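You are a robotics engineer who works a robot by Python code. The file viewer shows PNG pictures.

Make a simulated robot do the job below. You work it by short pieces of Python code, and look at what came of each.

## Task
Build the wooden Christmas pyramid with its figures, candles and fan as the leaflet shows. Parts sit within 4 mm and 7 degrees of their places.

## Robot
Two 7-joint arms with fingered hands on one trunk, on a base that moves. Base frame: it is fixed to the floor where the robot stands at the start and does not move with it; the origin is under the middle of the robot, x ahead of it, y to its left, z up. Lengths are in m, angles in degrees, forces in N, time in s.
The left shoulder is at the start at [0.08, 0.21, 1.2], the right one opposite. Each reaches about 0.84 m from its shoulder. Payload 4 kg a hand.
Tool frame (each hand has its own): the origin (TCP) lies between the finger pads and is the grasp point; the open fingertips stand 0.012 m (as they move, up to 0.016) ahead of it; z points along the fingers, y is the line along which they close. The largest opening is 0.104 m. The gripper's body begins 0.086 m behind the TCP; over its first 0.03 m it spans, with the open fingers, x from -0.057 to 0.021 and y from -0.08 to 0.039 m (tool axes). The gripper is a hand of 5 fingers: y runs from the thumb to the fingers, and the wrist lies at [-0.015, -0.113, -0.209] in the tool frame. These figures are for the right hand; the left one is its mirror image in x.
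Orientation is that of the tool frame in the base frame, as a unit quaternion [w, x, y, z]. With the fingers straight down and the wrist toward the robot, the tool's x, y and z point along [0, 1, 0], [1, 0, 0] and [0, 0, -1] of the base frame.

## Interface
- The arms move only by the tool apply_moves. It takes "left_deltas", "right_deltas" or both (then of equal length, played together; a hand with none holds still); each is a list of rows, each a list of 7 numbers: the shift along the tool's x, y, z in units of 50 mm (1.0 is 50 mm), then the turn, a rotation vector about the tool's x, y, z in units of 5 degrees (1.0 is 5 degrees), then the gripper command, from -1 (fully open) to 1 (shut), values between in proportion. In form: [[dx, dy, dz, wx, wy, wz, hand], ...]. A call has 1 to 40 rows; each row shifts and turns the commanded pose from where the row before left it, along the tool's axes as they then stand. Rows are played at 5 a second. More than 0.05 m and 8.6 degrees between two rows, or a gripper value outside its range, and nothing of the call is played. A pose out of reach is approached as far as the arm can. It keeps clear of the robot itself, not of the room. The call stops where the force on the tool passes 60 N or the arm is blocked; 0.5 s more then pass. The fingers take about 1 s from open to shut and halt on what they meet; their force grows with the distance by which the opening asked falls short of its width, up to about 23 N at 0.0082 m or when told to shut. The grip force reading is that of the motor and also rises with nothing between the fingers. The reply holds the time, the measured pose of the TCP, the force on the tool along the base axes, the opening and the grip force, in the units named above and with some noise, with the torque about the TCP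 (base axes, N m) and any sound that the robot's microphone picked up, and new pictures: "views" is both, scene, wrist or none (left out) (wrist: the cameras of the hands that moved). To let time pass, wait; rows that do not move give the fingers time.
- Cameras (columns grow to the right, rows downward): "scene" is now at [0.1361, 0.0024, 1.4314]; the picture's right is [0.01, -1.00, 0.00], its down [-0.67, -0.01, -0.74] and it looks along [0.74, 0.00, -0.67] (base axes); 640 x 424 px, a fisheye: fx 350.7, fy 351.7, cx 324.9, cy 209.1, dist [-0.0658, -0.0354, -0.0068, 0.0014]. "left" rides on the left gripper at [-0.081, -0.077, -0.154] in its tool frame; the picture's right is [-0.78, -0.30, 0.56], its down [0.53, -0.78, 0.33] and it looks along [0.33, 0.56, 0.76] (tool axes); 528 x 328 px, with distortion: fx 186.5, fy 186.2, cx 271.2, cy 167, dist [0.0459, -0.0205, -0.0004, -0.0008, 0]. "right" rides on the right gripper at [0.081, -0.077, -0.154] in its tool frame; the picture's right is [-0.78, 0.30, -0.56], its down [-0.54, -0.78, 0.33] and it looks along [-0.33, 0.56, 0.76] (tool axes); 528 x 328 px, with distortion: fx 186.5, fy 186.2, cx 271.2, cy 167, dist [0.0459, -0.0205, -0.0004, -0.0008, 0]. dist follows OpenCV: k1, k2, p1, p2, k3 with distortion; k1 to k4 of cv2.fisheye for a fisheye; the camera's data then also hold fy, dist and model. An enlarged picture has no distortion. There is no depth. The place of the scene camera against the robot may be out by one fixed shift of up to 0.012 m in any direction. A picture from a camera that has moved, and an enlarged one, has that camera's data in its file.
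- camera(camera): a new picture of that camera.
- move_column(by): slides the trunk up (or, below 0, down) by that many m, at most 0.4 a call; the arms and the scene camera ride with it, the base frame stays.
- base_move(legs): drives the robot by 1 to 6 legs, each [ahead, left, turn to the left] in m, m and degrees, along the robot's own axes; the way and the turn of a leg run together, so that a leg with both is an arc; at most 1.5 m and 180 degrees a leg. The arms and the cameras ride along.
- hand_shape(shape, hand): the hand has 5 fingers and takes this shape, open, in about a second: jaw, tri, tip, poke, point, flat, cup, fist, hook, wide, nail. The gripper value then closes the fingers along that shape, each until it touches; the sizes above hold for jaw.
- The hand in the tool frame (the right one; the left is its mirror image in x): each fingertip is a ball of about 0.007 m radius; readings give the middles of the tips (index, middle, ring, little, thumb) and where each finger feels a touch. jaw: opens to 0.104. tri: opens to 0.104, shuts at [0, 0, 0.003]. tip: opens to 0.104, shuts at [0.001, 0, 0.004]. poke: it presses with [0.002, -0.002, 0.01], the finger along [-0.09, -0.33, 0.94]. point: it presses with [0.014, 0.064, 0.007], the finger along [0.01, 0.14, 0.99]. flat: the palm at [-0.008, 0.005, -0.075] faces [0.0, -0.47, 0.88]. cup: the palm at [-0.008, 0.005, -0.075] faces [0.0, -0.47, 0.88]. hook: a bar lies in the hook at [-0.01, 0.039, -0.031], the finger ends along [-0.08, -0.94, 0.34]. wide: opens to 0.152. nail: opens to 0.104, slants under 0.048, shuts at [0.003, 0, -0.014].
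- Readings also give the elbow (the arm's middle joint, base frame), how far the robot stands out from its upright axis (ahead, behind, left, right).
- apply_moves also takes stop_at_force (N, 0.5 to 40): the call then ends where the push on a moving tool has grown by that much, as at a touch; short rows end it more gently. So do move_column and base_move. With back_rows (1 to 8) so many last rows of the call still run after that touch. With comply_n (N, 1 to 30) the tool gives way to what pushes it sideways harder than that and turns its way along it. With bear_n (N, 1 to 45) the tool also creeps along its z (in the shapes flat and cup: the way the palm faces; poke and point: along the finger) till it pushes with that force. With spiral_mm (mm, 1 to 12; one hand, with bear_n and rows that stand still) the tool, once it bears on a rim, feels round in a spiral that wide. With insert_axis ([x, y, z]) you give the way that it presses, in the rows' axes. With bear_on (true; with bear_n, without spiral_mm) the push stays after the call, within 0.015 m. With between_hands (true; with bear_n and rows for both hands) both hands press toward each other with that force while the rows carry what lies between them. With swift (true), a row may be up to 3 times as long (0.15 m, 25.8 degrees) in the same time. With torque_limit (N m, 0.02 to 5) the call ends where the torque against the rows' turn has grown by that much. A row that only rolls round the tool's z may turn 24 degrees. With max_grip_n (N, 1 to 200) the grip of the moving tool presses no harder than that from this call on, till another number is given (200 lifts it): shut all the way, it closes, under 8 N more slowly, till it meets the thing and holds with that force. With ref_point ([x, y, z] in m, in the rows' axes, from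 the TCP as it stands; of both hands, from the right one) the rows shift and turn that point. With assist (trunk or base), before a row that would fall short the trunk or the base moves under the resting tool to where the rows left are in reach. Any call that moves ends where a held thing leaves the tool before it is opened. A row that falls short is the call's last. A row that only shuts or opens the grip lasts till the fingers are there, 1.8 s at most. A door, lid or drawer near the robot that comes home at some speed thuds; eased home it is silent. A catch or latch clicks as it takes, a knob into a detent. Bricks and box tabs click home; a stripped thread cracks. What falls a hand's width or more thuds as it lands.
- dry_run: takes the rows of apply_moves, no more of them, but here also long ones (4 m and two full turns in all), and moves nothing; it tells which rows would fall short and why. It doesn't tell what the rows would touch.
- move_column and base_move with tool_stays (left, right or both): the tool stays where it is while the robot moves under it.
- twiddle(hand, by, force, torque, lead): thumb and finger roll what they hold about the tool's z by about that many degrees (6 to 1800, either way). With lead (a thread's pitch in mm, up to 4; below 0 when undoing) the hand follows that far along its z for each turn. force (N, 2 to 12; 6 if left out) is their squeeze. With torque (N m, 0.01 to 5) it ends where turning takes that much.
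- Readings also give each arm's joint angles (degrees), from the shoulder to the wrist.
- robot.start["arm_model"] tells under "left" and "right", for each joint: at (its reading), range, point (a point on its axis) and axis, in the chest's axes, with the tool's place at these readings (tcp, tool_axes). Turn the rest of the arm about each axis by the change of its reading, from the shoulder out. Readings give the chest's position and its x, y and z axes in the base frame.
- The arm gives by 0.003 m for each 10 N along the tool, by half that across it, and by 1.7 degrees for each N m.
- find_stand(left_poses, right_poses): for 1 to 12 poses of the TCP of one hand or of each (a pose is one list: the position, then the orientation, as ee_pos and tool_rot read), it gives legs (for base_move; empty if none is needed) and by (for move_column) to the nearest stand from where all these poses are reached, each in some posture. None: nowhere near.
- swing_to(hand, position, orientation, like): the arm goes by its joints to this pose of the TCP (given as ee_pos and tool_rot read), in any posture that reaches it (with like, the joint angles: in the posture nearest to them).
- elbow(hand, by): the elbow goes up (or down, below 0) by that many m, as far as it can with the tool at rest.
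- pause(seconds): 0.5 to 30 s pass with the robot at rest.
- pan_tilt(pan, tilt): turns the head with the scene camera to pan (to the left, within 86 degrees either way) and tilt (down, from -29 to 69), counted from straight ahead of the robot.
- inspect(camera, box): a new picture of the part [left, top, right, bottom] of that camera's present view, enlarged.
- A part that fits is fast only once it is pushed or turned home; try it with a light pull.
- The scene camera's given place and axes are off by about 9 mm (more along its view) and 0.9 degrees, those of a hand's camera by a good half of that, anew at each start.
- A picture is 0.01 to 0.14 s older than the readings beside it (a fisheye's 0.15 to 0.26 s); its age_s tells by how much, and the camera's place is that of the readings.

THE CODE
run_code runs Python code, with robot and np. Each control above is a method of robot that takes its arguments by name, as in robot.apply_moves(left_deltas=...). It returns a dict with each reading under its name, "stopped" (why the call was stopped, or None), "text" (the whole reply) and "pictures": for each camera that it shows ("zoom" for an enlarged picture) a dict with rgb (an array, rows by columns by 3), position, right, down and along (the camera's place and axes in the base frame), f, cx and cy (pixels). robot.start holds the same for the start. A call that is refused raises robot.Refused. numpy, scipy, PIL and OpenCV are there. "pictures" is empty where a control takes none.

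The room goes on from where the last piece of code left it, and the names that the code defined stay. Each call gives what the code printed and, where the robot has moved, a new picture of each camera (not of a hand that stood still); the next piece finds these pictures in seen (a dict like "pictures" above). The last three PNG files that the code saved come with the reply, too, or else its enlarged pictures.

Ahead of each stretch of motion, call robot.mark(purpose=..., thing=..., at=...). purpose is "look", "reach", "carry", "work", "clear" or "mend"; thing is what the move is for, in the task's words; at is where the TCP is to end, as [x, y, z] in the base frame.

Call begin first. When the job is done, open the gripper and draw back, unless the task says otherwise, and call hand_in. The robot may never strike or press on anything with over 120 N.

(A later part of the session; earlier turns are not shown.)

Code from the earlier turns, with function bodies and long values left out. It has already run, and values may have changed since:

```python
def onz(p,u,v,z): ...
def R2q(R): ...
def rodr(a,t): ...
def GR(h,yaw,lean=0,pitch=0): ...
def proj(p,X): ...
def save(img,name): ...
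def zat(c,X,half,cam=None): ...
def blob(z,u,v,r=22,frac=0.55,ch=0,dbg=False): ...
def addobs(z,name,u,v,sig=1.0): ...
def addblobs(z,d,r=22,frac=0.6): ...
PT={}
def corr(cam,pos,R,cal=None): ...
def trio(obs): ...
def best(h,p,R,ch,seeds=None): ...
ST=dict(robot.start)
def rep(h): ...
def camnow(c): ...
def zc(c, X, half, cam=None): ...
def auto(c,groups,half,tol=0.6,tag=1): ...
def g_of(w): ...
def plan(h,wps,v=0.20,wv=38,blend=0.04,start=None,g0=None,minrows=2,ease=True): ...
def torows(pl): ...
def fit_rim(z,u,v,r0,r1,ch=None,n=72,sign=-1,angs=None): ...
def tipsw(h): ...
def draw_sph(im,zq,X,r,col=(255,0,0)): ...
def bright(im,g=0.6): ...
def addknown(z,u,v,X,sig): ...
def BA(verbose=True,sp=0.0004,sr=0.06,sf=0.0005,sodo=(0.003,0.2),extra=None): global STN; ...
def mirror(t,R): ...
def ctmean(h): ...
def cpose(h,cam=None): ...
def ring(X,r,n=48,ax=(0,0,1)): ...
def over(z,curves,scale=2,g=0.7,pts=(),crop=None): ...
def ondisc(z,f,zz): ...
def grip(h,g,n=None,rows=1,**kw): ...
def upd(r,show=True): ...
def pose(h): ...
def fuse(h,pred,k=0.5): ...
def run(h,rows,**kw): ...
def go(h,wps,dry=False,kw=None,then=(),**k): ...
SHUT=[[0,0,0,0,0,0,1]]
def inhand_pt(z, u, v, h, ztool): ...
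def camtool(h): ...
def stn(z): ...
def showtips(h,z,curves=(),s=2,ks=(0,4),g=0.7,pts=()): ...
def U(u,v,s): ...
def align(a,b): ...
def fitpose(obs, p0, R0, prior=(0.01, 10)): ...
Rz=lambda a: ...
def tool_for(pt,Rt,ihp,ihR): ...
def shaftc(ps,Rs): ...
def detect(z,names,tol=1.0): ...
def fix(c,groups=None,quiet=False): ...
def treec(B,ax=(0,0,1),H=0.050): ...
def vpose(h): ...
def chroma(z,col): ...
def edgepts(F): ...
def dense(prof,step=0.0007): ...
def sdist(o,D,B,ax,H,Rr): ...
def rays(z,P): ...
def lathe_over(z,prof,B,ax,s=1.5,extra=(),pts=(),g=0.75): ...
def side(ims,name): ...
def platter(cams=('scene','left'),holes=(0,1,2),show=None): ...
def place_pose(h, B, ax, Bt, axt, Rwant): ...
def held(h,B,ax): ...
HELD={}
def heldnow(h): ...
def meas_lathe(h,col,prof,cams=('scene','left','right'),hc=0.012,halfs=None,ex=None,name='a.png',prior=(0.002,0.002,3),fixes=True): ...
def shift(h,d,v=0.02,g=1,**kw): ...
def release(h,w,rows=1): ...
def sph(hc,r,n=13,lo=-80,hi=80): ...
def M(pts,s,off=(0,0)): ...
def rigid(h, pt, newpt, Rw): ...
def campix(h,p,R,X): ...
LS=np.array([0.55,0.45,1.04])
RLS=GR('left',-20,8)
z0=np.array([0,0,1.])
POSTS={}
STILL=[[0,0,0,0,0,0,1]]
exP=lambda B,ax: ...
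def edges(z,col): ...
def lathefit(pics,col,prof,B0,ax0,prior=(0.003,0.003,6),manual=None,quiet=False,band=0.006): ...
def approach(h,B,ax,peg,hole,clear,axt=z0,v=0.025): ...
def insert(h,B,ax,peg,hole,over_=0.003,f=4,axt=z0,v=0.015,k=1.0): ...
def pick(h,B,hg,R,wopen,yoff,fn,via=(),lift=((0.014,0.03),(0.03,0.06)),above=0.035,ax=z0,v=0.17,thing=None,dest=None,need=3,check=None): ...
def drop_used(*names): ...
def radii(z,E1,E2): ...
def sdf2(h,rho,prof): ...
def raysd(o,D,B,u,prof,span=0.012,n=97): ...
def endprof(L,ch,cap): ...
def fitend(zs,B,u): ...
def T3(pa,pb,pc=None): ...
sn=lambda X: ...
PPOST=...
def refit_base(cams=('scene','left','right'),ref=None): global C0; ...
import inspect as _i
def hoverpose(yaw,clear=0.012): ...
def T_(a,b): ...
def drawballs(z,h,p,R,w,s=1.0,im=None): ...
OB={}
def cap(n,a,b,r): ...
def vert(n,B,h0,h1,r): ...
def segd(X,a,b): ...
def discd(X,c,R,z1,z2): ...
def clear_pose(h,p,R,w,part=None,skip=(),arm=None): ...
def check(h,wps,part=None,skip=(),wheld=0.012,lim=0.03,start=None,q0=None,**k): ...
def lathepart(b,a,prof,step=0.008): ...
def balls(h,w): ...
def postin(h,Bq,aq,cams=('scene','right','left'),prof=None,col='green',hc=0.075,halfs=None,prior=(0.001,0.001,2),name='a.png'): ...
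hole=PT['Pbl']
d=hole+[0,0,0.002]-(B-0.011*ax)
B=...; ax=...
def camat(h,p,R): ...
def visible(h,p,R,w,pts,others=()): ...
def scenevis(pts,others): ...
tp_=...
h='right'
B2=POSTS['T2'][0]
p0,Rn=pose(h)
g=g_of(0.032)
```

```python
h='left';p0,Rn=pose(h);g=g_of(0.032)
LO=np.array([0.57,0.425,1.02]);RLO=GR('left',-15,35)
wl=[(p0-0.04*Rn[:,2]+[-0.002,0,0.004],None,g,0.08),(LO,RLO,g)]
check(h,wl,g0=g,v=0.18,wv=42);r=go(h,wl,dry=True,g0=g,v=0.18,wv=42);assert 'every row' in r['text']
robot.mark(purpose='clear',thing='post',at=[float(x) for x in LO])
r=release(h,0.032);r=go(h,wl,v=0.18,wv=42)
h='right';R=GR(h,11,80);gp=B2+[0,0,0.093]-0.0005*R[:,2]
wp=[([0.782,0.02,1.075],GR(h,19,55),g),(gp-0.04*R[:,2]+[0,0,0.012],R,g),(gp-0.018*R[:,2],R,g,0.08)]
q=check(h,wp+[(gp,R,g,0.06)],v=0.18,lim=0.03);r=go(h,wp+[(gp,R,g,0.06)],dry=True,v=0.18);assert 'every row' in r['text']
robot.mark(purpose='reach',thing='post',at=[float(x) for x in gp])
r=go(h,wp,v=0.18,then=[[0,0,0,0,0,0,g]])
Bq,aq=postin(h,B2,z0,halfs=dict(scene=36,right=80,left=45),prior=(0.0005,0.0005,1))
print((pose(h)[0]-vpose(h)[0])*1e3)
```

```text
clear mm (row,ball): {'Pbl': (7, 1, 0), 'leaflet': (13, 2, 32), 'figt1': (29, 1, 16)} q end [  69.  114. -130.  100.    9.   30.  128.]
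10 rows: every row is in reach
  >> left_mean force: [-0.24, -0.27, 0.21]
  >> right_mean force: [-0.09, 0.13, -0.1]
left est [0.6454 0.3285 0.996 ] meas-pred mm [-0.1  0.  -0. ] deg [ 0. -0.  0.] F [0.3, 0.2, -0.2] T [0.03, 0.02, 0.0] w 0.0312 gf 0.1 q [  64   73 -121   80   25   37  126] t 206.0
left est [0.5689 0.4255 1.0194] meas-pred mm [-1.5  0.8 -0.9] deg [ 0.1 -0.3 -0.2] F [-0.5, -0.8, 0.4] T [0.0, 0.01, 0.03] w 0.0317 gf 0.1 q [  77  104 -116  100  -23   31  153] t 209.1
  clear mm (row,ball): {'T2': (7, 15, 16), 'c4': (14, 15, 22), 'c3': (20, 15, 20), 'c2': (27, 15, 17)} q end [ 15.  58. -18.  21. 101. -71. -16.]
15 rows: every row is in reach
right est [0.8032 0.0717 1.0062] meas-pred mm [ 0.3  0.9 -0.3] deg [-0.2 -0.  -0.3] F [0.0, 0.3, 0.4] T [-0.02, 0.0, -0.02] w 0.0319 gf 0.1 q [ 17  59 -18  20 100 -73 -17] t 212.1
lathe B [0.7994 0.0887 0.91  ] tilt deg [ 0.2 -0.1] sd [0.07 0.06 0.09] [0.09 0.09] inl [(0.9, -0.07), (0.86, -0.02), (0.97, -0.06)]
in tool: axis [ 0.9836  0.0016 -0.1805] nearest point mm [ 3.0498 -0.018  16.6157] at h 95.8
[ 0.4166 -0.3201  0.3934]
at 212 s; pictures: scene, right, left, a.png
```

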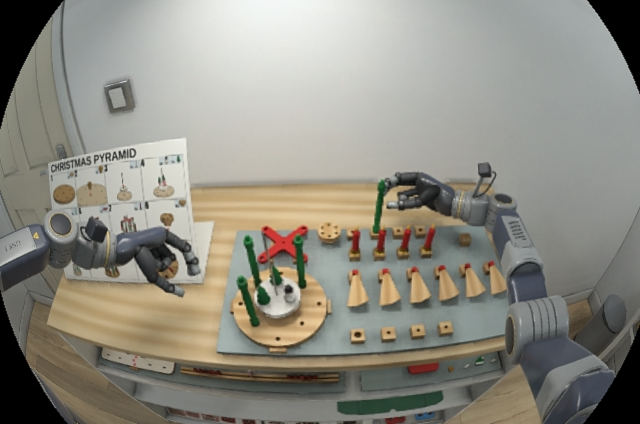

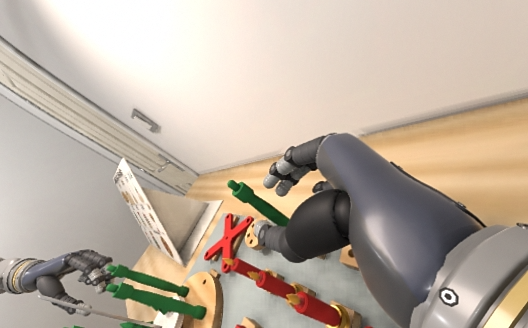

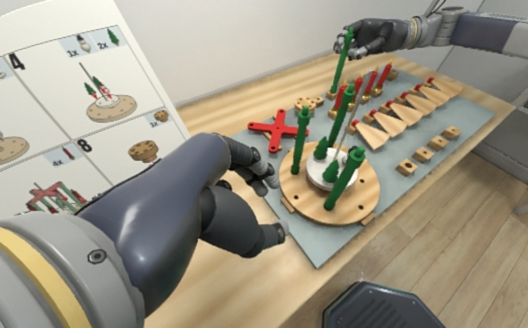

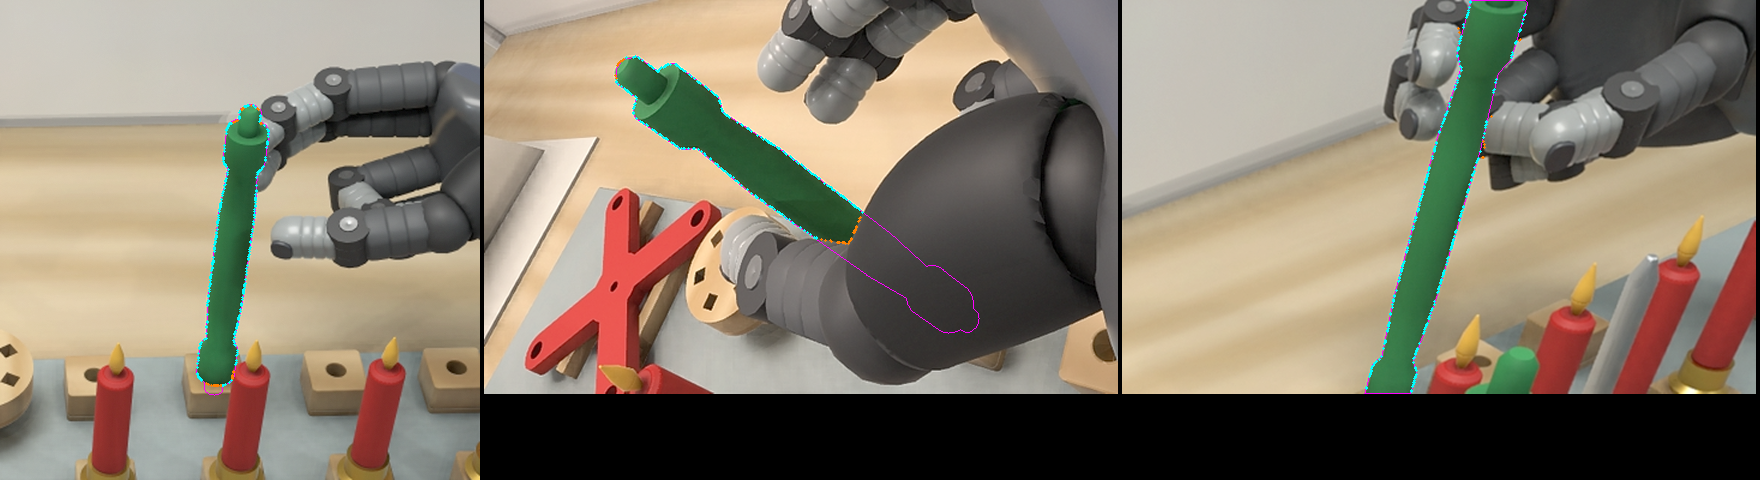

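```python
b_,a_=HELD[h];p0,Rn=pose(h)
r=go(h,[(p0+Rn@(b_+0.092*a_-[0,0,0.0005]),None,g,0.05)],then=[[0,0,0,0,0,0,g]])
Bq,aq=postin(h,Bq,aq,halfs=dict(scene=36,right=80,left=45),prior=(0.0005,0.0005,1));b_,a_=HELD[h];n_=b_+a_*(-b_@a_)
if abs(n_[1])<0.0013 and -0.0012<n_[2]<0.0018:
    r=run(h,SHUT,max_grip_n=12)
    Bq,aq=postin(h,Bq,aq,halfs=dict(scene=36,right=80,left=45))
```

```text
right est [0.8001 0.0882 1.002 ] meas-pred mm [ 0.   0.8 -1.3] deg [-0.1 -0.   0. ] F [1.3, -1.0, 0.9] T [-0.02, 0.01, -0.05] w 0.0319 gf 0.0 q [ 16  57 -17  23 100 -71 -16] t 212.9
lathe B [0.7994 0.0887 0.9098] tilt deg [ 0.2 -0. ] sd [0.07 0.07 0.09] [0.09 0.09] inl [(0.84, -0.05), (0.92, -0.06), (0.96, -0.07)]
in tool: axis [ 0.9838  0.0032 -0.1793] nearest point mm [-0.0364 -0.6223 -0.2108] at h 91.4
  >> left_mean force: [0.04, -0.13, 0.16]
  >> right_mean force: [-0.18, 0.79, -0.05]
right est [0.8    0.0889 1.0023] meas-pred mm [-0.4  1.7  0.6] deg [-0.1 -0.   0. ] F [-1.1, 2.5, 1.3] T [0.02, 0.01, -0.05] w 0.0058 gf 12.1 q [ 16  57 -17  23 100 -71 -16] t 214.8
  touch [[0.0091, 0.0089, -0.0138], [-0.0095, 0.0042, -0.0042], None, None, [0.0007, -0.0028, -0.0053]] tips [[0.0078, 0.0055, 0.0022], [-0.0082, 0.0051, 0.0018], [0.0015, -0.0054, 0.0017]]
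lathe B [0.7997 0.0874 0.9109] tilt deg [-2.4 -0.7] sd [0.12 0.15 0.25] [0.13 0.15] inl [(0.16, 0.16), (0.19, 0.03), (0.78, -0.17)]
in tool: axis [ 0.982  -0.0436 -0.1837] nearest point mm [-0.7281 -4.3414 -2.8614] at h 91.0
at 215 s; pictures: scene, right, a.png
```

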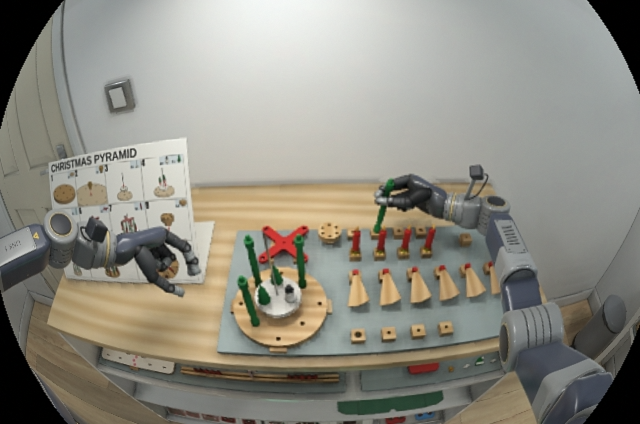

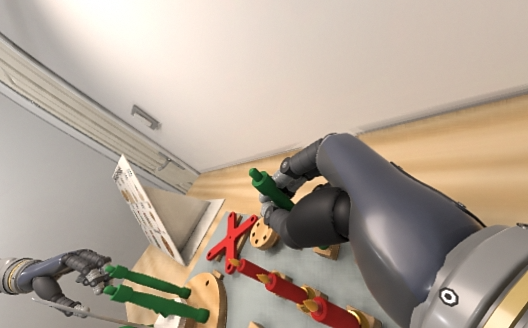

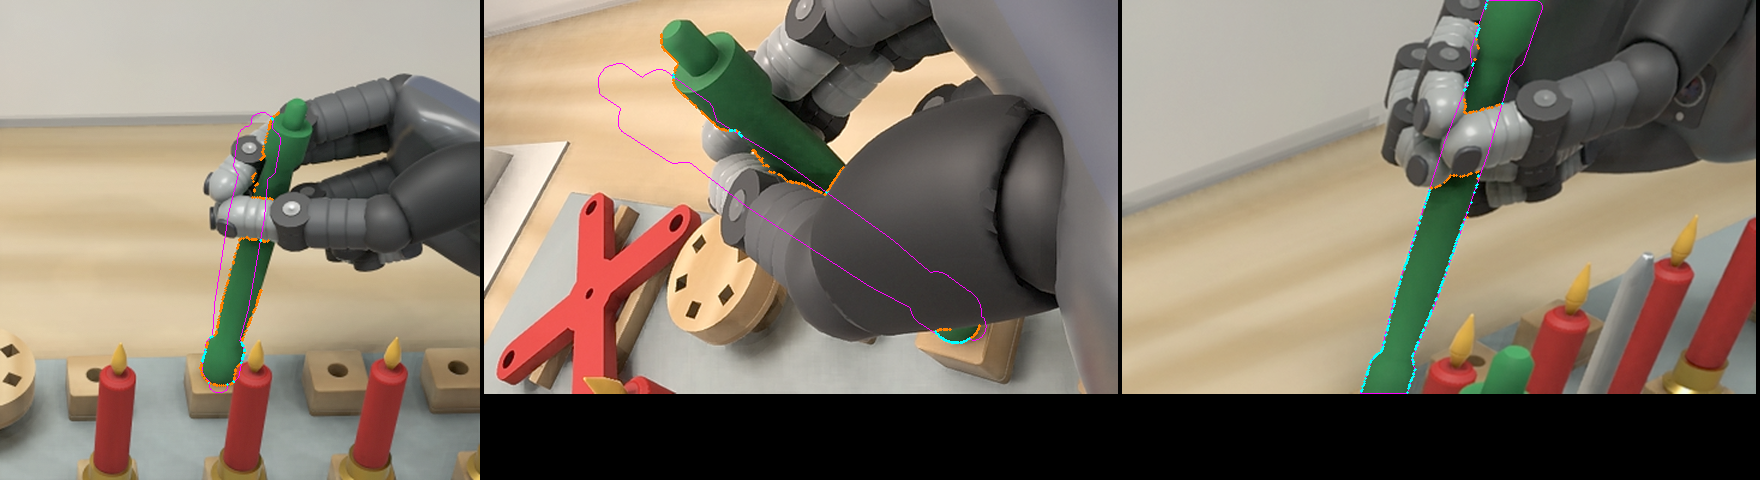

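```python
robot.mark(purpose='mend',thing='post',at=[float(x) for x in pose(h)[0]])
r=run(h,[[0,0,0,0,0,0,g]])
for c in('scene','right','left'):fix(c,quiet=True)
zs=[zc('scene',B2+[0,-0.005,0.075],36),zc('right',B2+[0,-0.005,0.075],90),zc('left',B2+[0,-0.005,0.075],50)]
a0=np.array([-0.02,-0.06,1.]);a0/=np.linalg.norm(a0)
Bq,aq=lathefit(zs,'green',PPOST,B2,a0,prior=(0.004,0.002,6),band=0.012)
Bq,aq=postin(h,Bq,aq,halfs=dict(scene=36,right=90,left=50),prior=(0.003,0.002,5))
```

```text
>> left_mean force: [0.13, -0.2, 0.21]
  >> right_mean force: [-0.66, 1.1, 0.61]
right est [0.8001 0.0889 1.002 ] meas-pred mm [ 0.3  0.1 -0.6] deg [ 0.  -0.  -0.1] F [-0.4, -0.2, -0.2] T [0.03, 0.01, -0.02] w 0.0324 gf 0.1 q [ 16  57 -17  23 100 -71 -16] t 216.3
lathe B [0.799  0.0886 0.9099] tilt deg [ 0.2 -0.1] sd [0.08 0.07 0.09] [0.09 0.09] inl [(0.82, -0.06), (0.91, -0.06), (0.85, -0.09)]
lathe B [0.799  0.0886 0.9098] tilt deg [ 0.2 -0.1] sd [0.08 0.07 0.09] [0.09 0.09] inl [(0.79, -0.07), (0.92, -0.05), (0.86, -0.09)]
in tool: axis [ 0.9835  0.0032 -0.181 ] nearest point mm [ 0.0103 -1.2477  0.0339] at h 91.7
at 216 s; pictures: scene, right, a.png
```

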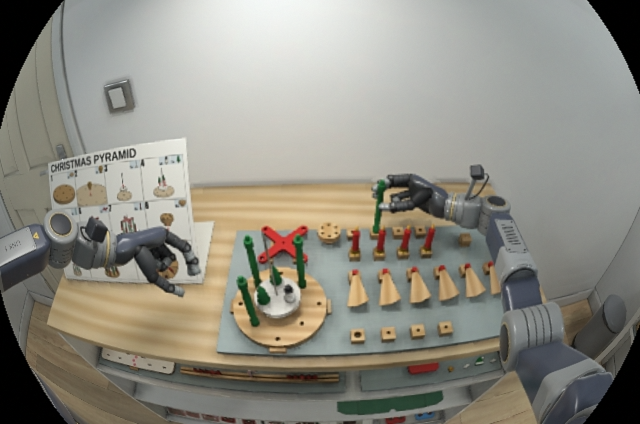

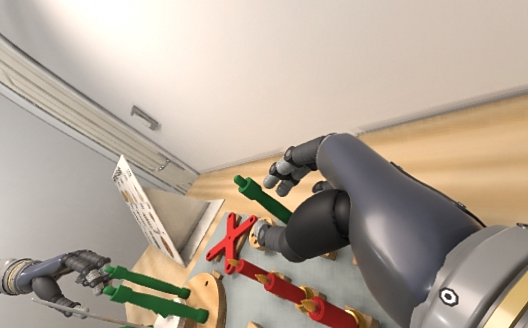

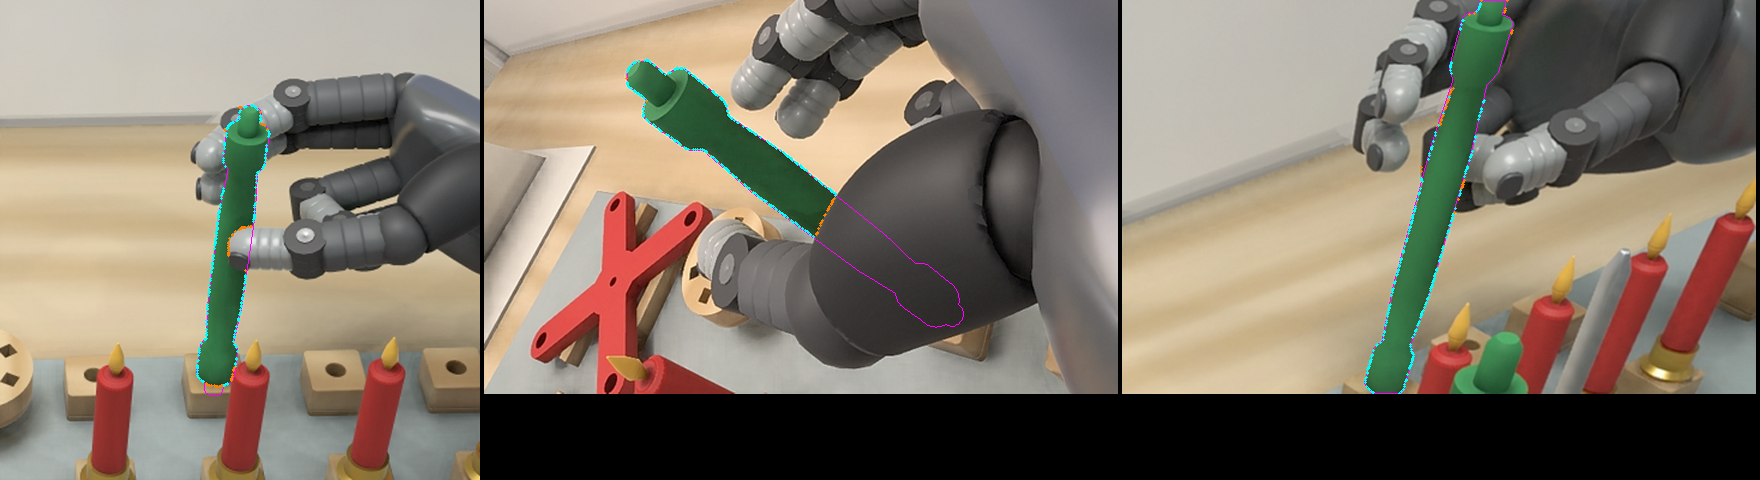

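```python
b_,a_=HELD[h];p0,Rn=pose(h)
r=go(h,[(p0+Rn@(b_+0.092*a_-[0,-0.0002,0.0030]),None,g,0.02)],then=[[0,0,0,0,0,0,g]])
Bq,aq=postin(h,Bq,aq,halfs=dict(scene=36,right=80,left=45),prior=(0.0005,0.0005,1));b_,a_=HELD[h];n_=b_+a_*(-b_@a_);print(ST['right_fingertips'])
if abs(n_[1])<0.0013 and 0.0017<n_[2]<0.0036:
    r=run(h,SHUT,max_grip_n=10)
    Bq,aq=postin(h,Bq,aq,halfs=dict(scene=36,right=80,left=45))
```

```text
right est [0.7997 0.0855 1.0027] meas-pred mm [ 0.3 -0.9 -0.5] deg [ 0.1 -0.  -0.1] F [0.5, -0.1, -1.0] T [0.01, 0.01, 0.0] w 0.0324 gf 0.0 q [ 16  57 -17  23 100 -71 -15] t 217.1
lathe B [0.7991 0.0886 0.9096] tilt deg [ 0.2 -0.1] sd [0.07 0.07 0.09] [0.09 0.09] inl [(0.82, -0.02), (0.92, -0.03), (0.9, -0.05)]
in tool: axis [ 0.9837  0.0036 -0.1797] nearest point mm [0.6064 0.3033 3.3264] at h 92.4
[[0.009, 0.0226, 0.0046], [-0.0094, 0.0233, 0.0036], [-0.0254, -0.0062, -0.0553], [-0.0355, -0.0082, -0.062], [0.0002, -0.0244, 0.0024]]
  >> left_mean force: [0.15, 0.13, 0.1]
  >> right_mean force: [-0.1, -0.1, 0.09]
right est [0.7999 0.0853 1.0026] meas-pred mm [ 0.3 -0.4 -0.2] deg [ 0. -0. -0.] F [0.0, 0.7, -0.2] T [0.01, 0.03, -0.02] w 0.013 gf 10.5 q [ 16  57 -17  23 100 -71 -15] t 218.8
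  touch [[0.0085, 0.0079, 0.0034], [-0.0074, 0.0084, 0.0053], None, None, [0.0005, -0.0073, 0.0027]] tips [[0.0092, 0.013, 0.0044], [-0.0082, 0.0132, 0.0043], [0.0005, -0.0126, 0.002]]
lathe B [0.7986 0.0889 0.9099] tilt deg [-0.1 -0.5] sd [0.08 0.07 0.09] [0.1  0.09] inl [(0.86, -0.03), (0.74, -0.01), (0.88, -0.02)]
in tool: axis [ 0.9826 -0.0036 -0.1857] nearest point mm [ 0.5584 -0.9279  2.9723] at h 92.2
at 219 s; pictures: scene, right, a.png
```

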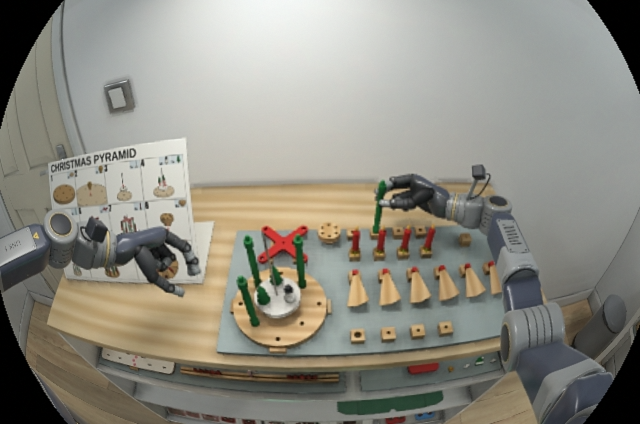

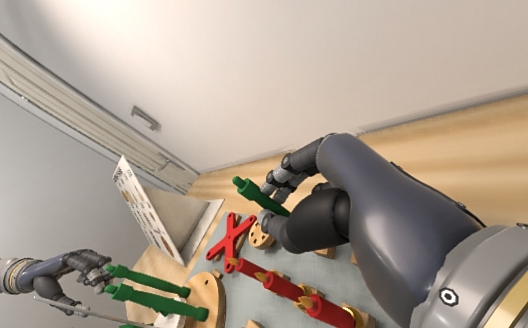

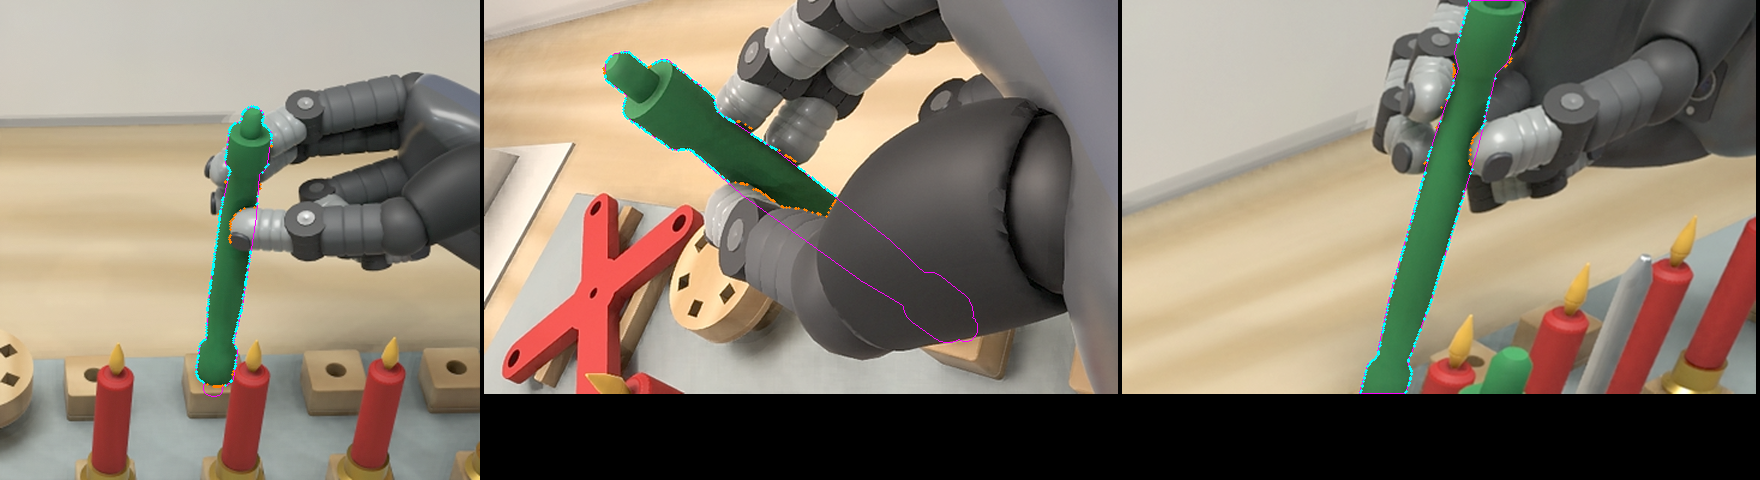

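```python
hole=PT['Pfr'];OB.pop('T2')
robot.mark(purpose='carry',thing='post',at=[float(x) for x in hole+[0,0,0.092]])
p0,Rn=pose(h)
r=go(h,[(p0+[0,0,0.007],None,1,0.02)],blend=0,then=STILL)
Bq,aq=postin(h,*heldnow(h),halfs=dict(scene=36,right=80,left=45),prior=(0.002,0.002,3))
b_,a_=HELD[h];p0,Rn=pose(h)
for yaw in(0,-10,-20):
    R2=GR(h,yaw,80);R2=align(R2@a_,z0)@R2;hp=hole+[0,0,0.011+0.011]-R2@b_
    wp2=[(p0+[0,0,0.012],None,1,0.04),(p0+[-0.004,0,0.112],GR(h,8,78),1),([0.70,0.125,1.12],GR(h,5,78),1),([0.575,0.205,1.06],GR(h,yaw*.8,80),1),(hp+[-0.003,-0.004,0.018],R2,1),(hp,R2,1,0.06)]
    check(h,wp2,part=lathepart(b_,a_,PPOST),v=0.16,lim=0.04);r=go(h,wp2,dry=True,v=0.16)
```

```text
right est [0.7996 0.0848 1.0096] meas-pred mm [-0.6 -1.2 -0.1] deg [-0.1 -0.  -0.1] F [0.8, 0.2, 0.4] T [0.02, 0.01, 0.01] w 0.0131 gf 10.2 q [ 17  56 -18  25  99 -71 -14] t 219.9
  touch [[0.0089, 0.0087, 0.003], [-0.0085, 0.0083, 0.0055], None, None, [-0.0005, -0.0077, 0.0031]] tips [[0.0093, 0.0122, 0.0038], [-0.0085, 0.0135, 0.0035], [0.0005, -0.0126, 0.002]]
lathe B [0.7988 0.089  0.9169] tilt deg [-0.8 -0.9] sd [0.08 0.07 0.1 ] [0.1  0.09] inl [(0.77, -0.07), (0.72, 0.01), (0.86, -0.07)]
in tool: axis [ 0.9813 -0.0173 -0.1918] nearest point mm [ 0.6344 -0.8046  3.318 ] at h 92.6
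  clear mm (row,ball): {'platter': (8, 17, 45), 'base': (10, 17, 44), 'mat': (12, 1, 44), 'fig2': (17, 17, 46), 'c4': (21, 1, 22), 'figt2': (22, 17, 50), 'c3': (29, 1, 20), 'c2': (35, 7, 44), 'c1': (35, 8, 44), 'rod': (38, 17, 0)} q end [ 26.  -0. -37. 107.  60. -49.  27.]
17 rows: every row is in reach
  clear mm (row,ball): {'platter': (8, 17, 45), 'base': (10, 17, 44), 'mat': (12, 1, 44), 'fig2': (17, 17, 46), 'c4': (21, 1, 22), 'figt2': (22, 17, 50), 'c3': (29, 1, 20), 'c2': (35, 7, 44), 'c1': (35, 8, 44), 'rod': (40, 17, 0)} q end [ 24.  -8. -39. 112.  45. -39.  35.]
17 rows: every row is in reach
  clear mm (row,ball): {'platter': (8, 17, 45), 'base': (10, 17, 44), 'mat': (12, 1, 44), 'fig2': (17, 17, 46), 'c4': (21, 1, 22), 'figt2': (22, 17, 50), 'c3': (29, 1, 20), 'c2': (35, 7, 44), 'c1': (35, 8, 44)} q end [ 22. -14. -43. 115.  23. -28.  52.]
17 rows: every row is in reach
at 220 s; pictures: scene, right, a.png
```

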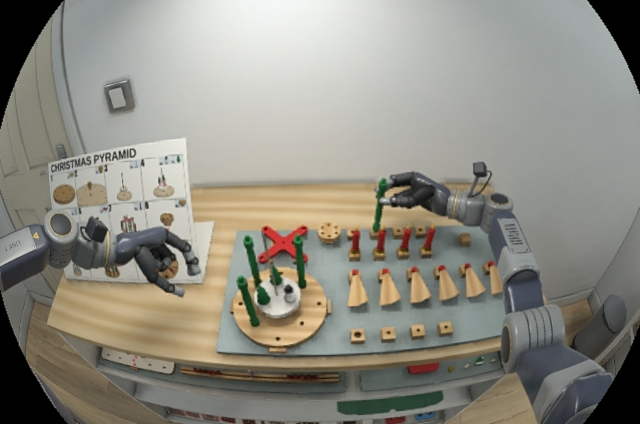

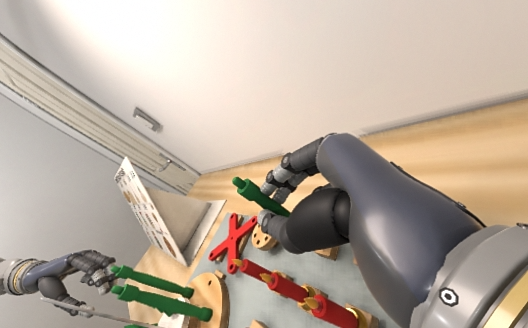

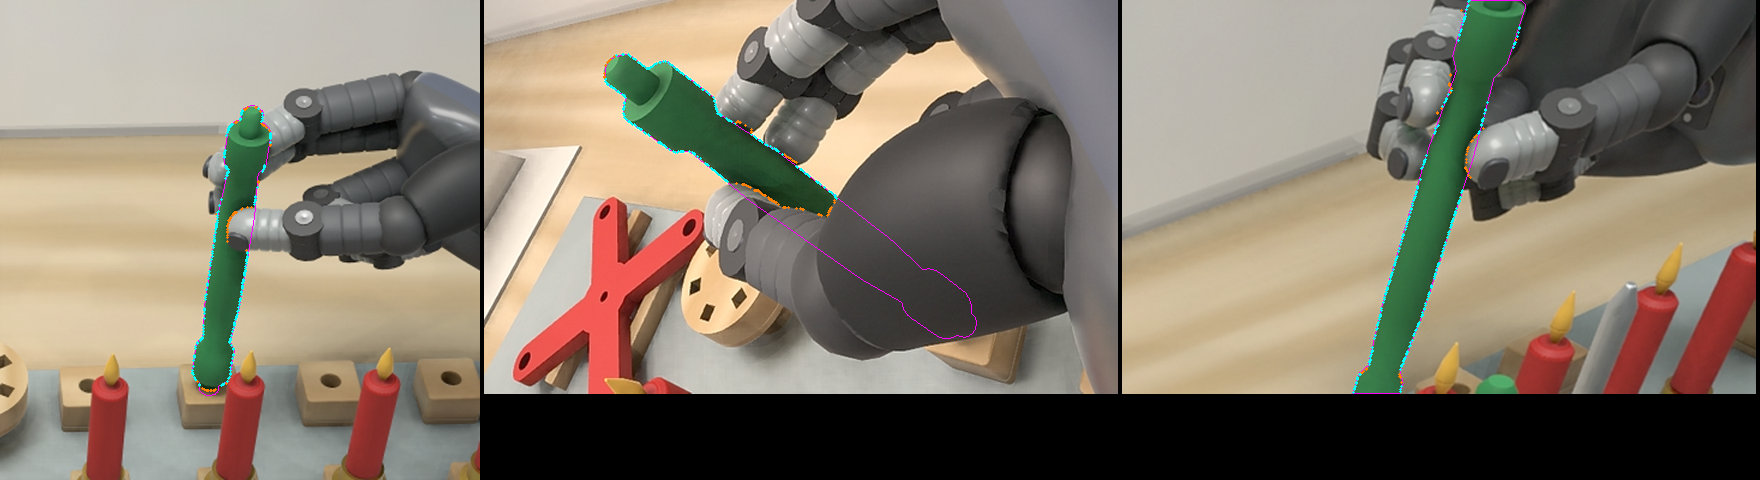

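```python
yaw=0;R2=GR(h,yaw,80);R2=align(R2@a_,z0)@R2;hp=hole+[0,0,0.011+0.011]-R2@b_
wp2=[(p0+[0,0,0.012],None,1,0.04),(p0+[-0.004,0,0.105],GR(h,8,78),1),([0.70,0.125,1.115],GR(h,5,78),1),([0.575,0.205,1.06],GR(h,0,80),1),(hp+[-0.003,-0.004,0.018],R2,1),(hp,R2,1,0.06)]
r=go(h,wp2,v=0.16,then=STILL)
B,ax=meas_lathe('right','green',PPOST,hc=0.065,halfs=dict(scene=42,right=110,left=60),ex=exP,cams=('scene','right','left'),prior=(0.003,0.003,4))
print('tip-hole',(B-0.011*ax-hole)*1e3,HELD['right'])
```

```text
right est [0.5653 0.2335 1.0256] meas-pred mm [-1.6 -0.6  1. ] deg [0.  0.2 0.2] F [1.3, -0.4, -0.3] T [0.02, 0.0, 0.02] w 0.0121 gf 9.8 q [ 25  -1 -35 108  60 -49  26] t 223.9
  touch [[0.0089, 0.0075, 0.0033], [-0.0072, 0.0084, 0.005], None, None, [0.0001, -0.008, 0.0029]] tips [[0.0093, 0.0122, 0.0038], [-0.0085, 0.0135, 0.0035], [-0.0001, -0.0126, 0.0027]]
lathe B [0.5629 0.239  0.9335] tilt deg [ 0.5 -1.2] sd [0.06 0.07 0.11] [0.08 0.09] inl [(0.6, -0.11), (0.79, -0.08), (0.93, -0.06)]
tip-hole [-2.9073  1.9201 12.287 ] (array([-0.0896, -0.0002,  0.022 ]), array([ 0.9774, -0.0119, -0.2109]))
at 224 s; pictures: scene, right, a.png
```

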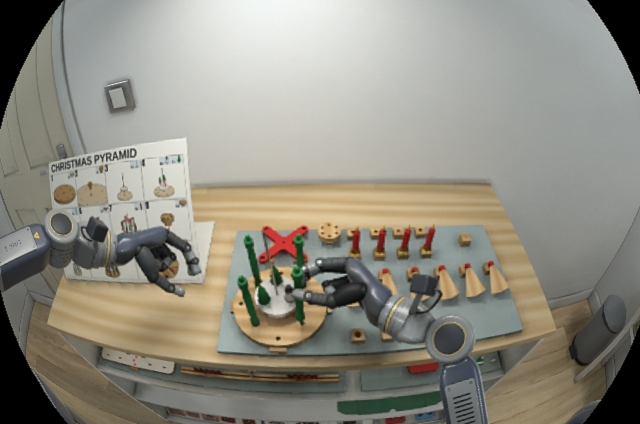

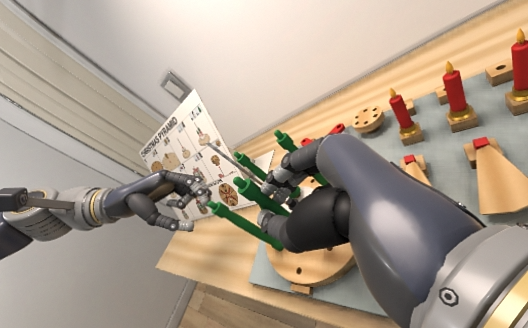

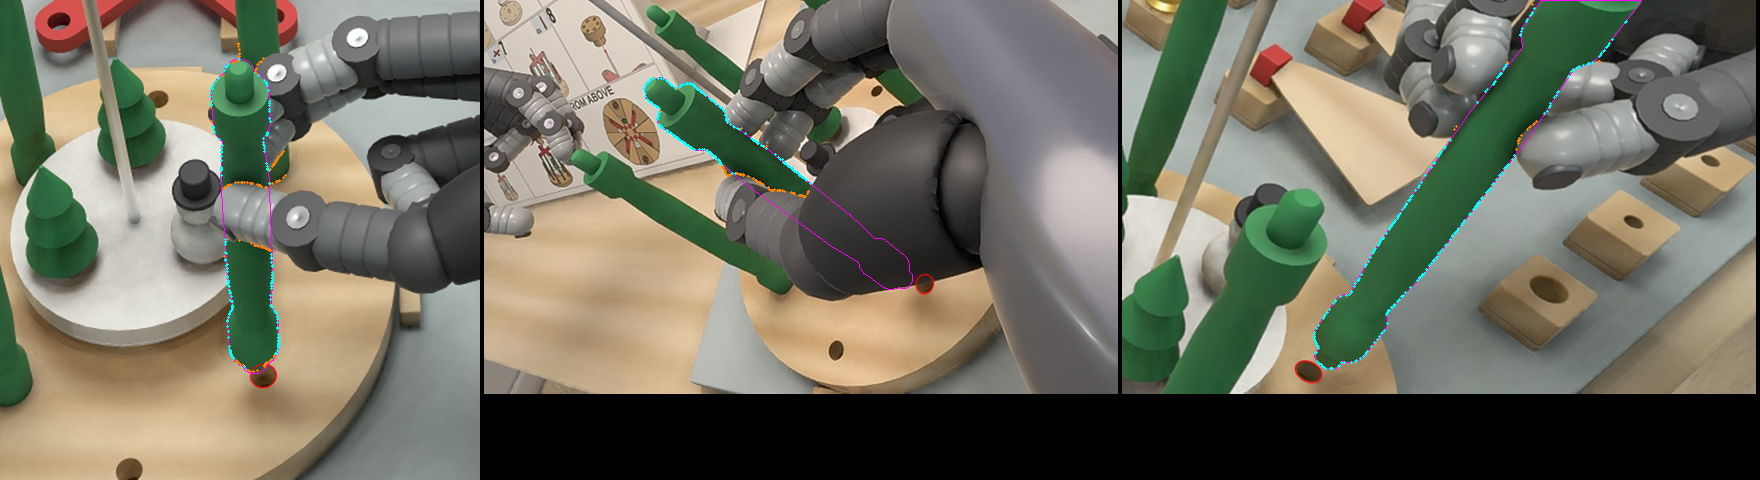

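```python
def settle(h,meas,target,clear=0.0025,tol=0.0009,v=0.025,gain=1.0):
    # one step to just over the hole, then measure; meas() gives the tip
    tip=meas.tip;p0,_=pose(h);d=target+[0,0,clear]-tip;d[:2]*=gain
    go(h,[(p0+d,None,1,v)],blend=0,then=STILL);tip=meas();e=tip-target;print('tip-hole mm',e*1e3);return e
class Meas:
    def __init__(s,f):s.f=f
    def __call__(s):s.tip=s.f();return s.tip
def _m():
    global B,ax
    B,ax=meas_lathe('right','green',PPOST,hc=0.055,halfs=dict(scene=42,right=110,left=65),ex=exP,cams=('scene','right','left'),prior=(0.002,0.002,3));return B-0.011*ax
mm=Meas(_m);mm.tip=B-0.011*ax
e=settle(h,mm,hole)
if np.linalg.norm(e[:2])<0.0016:
    p0,_=pose(h);c=np.r_[-e[:2],0]
    r=go(h,[(p0+c+[0,0,-0.001],None,1,0.012),(p0+c+[0,0,-e[2]-0.0145],None,1,0.016)],blend=0,kw=dict(stop_at_force=3))
    print('went',(pose(h)[0]-p0)*1e3);drop_used('Pfr');mm();print('B-hole',(B-hole)*1e3)
```

```text
right est [0.5682 0.2319 1.016 ] meas-pred mm [-0.2  0.9  0.6] deg [0.  0.  0.1] F [-0.6, -0.4, 0.5] T [0.0, -0.01, -0.03] w 0.0121 gf 9.8 q [ 25  -1 -35 106  62 -49  24] t 225.2
  touch [[0.0086, 0.0073, 0.0028], [-0.0079, 0.0083, 0.0052], None, None, [0.0013, -0.008, 0.0028]] tips [[0.0093, 0.0122, 0.0038], [-0.0085, 0.0135, 0.0035], [0.0015, -0.0129, 0.0034]]
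lathe B [0.5657 0.2374 0.9238] tilt deg [ 1.  -1.3] sd [0.06 0.07 0.15] [0.07 0.09] inl [(0.78, -0.07), (0.54, -0.04), (0.88, -0.09)]
tip-hole mm [-0.2068  0.3953  2.6204]
STOPPED: stopped in row 7 (right hand): the force on the tool changed by as much as was asked; the commanded pose now lies on the row's line, as far along as the tool got
right est [0.5671 0.2312 1.0017] meas-pred mm [-1.2 -0.3  2.8] deg [-0.   0.   0.1] F [-1.3, 0.2, 1.0] T [-0.01, 0.02, 0.01] w 0.0123 gf 10.0 q [ 25  -2 -34 104  64 -48  20] t 227.3
  touch [[0.0087, 0.0091, 0.0032], [-0.0088, 0.0078, 0.0051], None, None, [0.0011, -0.008, 0.0027]] tips [[0.0093, 0.0122, 0.0038], [-0.0086, 0.0127, 0.0029], [0.0015, -0.0129, 0.0034]]
went [ -1.0365  -0.6812 -14.2843]
lathe B [0.566  0.2369 0.9104] tilt deg [ 0.8 -1.5] sd [0.06 0.07 0.15] [0.08 0.09] inl [(0.74, -0.09), (0.45, -0.03), (0.88, -0.11)]
B-hole [ 0.2877 -0.343   0.1338]
at 227 s; pictures: scene, right, a.png
```

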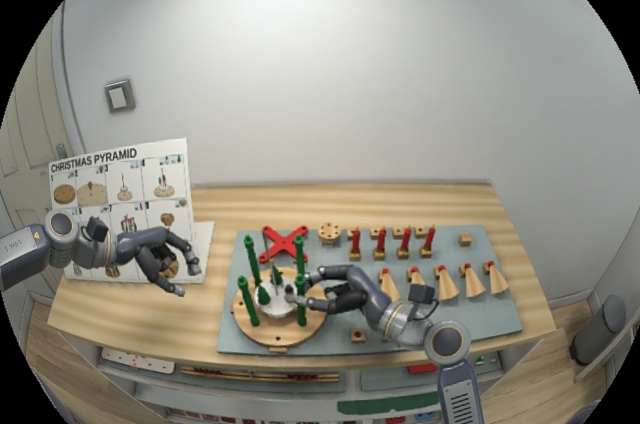

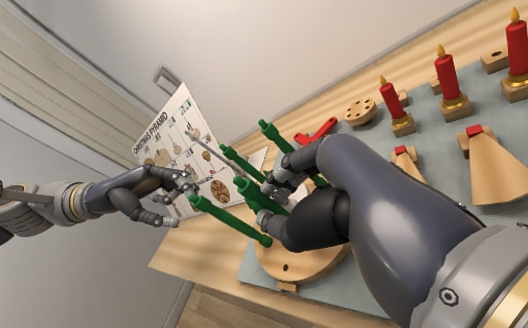

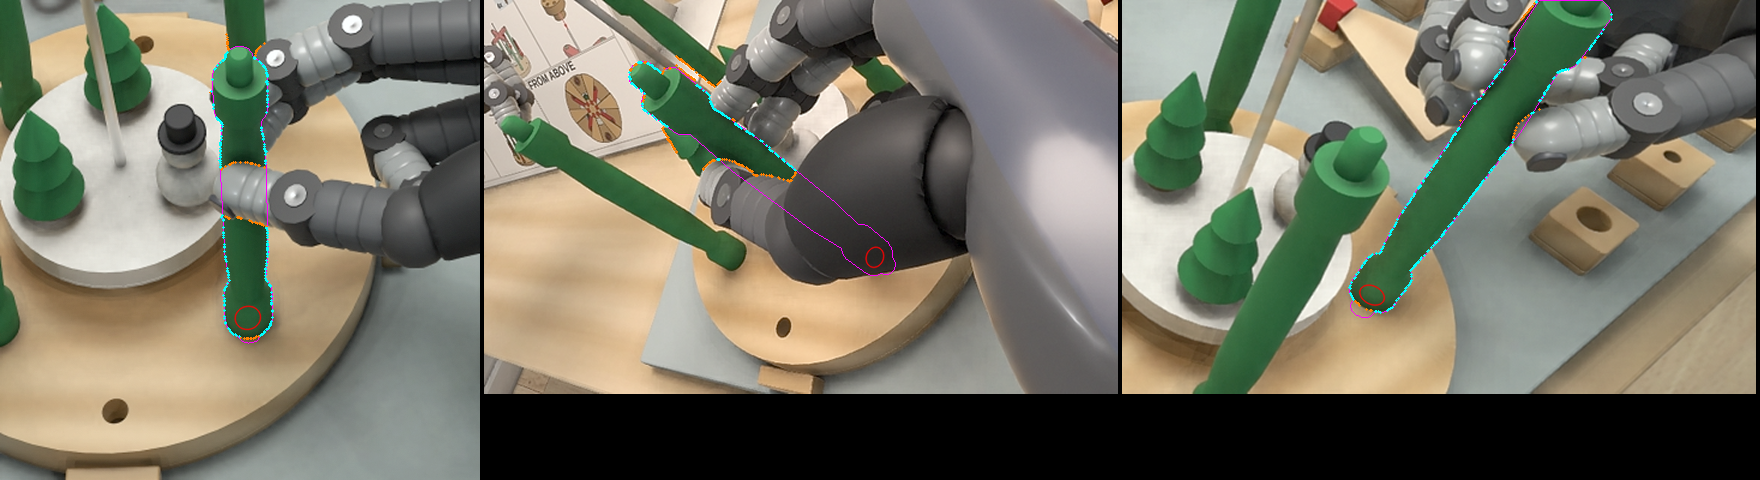

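```python
vert('Pfr',PT['Pfr'],0,0.135,0.008)
for c in('scene','left'):fix(c)
zs_=zc('scene',PT['X0'],34);zl_=zc('left',PT['X0'],50)
ex=[ring(PT[n],0.0045) for n in('Xbl','Xbr','Xfl','Xfr')]+[ring(PT['X0'],0.015),ring(PT['X0'],0.0027)]
save(over(zs_,ex,scale=1.5),'a.png');save(over(zl_,ex,scale=2.2),'b.png');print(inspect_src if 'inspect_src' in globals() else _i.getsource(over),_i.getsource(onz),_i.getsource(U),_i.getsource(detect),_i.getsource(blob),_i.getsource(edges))
```

```text
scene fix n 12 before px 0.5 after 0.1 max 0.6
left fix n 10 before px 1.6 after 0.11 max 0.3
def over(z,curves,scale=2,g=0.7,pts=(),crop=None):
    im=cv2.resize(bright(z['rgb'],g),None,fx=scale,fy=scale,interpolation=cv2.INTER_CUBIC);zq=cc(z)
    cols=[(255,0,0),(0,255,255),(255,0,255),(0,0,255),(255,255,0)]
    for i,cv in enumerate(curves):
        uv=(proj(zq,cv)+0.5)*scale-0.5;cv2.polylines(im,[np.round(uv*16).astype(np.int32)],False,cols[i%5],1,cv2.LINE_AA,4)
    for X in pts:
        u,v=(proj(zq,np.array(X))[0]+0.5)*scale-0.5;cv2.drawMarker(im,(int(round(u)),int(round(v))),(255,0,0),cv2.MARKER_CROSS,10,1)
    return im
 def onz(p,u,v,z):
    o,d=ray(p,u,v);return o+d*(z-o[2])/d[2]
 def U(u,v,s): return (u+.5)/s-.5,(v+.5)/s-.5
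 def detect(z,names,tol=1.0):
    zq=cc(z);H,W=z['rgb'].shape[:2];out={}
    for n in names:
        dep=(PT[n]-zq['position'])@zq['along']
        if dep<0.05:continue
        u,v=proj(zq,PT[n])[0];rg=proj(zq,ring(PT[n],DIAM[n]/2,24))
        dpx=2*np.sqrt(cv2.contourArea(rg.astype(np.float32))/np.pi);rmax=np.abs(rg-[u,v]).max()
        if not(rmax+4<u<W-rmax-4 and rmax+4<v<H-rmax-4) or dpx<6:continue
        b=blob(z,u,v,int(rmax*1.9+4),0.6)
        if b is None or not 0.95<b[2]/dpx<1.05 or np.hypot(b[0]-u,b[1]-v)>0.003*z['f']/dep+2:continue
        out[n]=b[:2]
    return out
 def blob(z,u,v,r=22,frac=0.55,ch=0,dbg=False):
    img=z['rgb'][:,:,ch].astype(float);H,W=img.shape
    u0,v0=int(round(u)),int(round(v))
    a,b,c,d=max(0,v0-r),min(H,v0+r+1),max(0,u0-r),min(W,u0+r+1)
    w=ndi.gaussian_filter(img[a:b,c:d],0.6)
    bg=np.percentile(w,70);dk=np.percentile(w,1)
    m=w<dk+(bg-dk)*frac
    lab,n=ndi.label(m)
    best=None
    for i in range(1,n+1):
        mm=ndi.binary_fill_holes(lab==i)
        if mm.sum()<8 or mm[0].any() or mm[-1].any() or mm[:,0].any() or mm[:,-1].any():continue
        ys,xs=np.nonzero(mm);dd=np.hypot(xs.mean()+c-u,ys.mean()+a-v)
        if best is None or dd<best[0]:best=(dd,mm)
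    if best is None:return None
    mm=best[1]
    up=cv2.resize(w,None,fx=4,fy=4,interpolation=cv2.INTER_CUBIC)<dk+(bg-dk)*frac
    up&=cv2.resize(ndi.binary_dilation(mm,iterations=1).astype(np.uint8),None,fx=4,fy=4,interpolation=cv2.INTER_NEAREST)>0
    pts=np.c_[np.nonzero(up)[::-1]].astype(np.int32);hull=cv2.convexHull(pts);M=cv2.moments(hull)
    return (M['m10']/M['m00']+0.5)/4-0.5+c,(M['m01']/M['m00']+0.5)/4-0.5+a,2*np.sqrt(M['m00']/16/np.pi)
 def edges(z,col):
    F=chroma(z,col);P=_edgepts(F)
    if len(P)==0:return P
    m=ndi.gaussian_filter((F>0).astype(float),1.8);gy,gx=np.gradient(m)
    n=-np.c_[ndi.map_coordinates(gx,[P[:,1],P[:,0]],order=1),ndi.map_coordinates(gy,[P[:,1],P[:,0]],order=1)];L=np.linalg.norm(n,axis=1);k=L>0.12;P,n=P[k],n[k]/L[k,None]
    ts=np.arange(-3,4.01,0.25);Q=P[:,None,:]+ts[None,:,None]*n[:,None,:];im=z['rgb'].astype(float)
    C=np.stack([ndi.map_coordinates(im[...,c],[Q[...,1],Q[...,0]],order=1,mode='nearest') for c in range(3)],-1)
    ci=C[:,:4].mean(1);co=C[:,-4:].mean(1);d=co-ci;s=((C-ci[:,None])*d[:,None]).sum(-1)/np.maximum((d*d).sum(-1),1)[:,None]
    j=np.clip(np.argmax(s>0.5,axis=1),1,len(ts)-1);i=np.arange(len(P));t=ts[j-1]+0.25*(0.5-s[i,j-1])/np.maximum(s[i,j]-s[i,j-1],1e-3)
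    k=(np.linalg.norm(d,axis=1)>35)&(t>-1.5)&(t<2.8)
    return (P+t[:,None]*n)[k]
at 227 s; pictures: a.png, b.png
```

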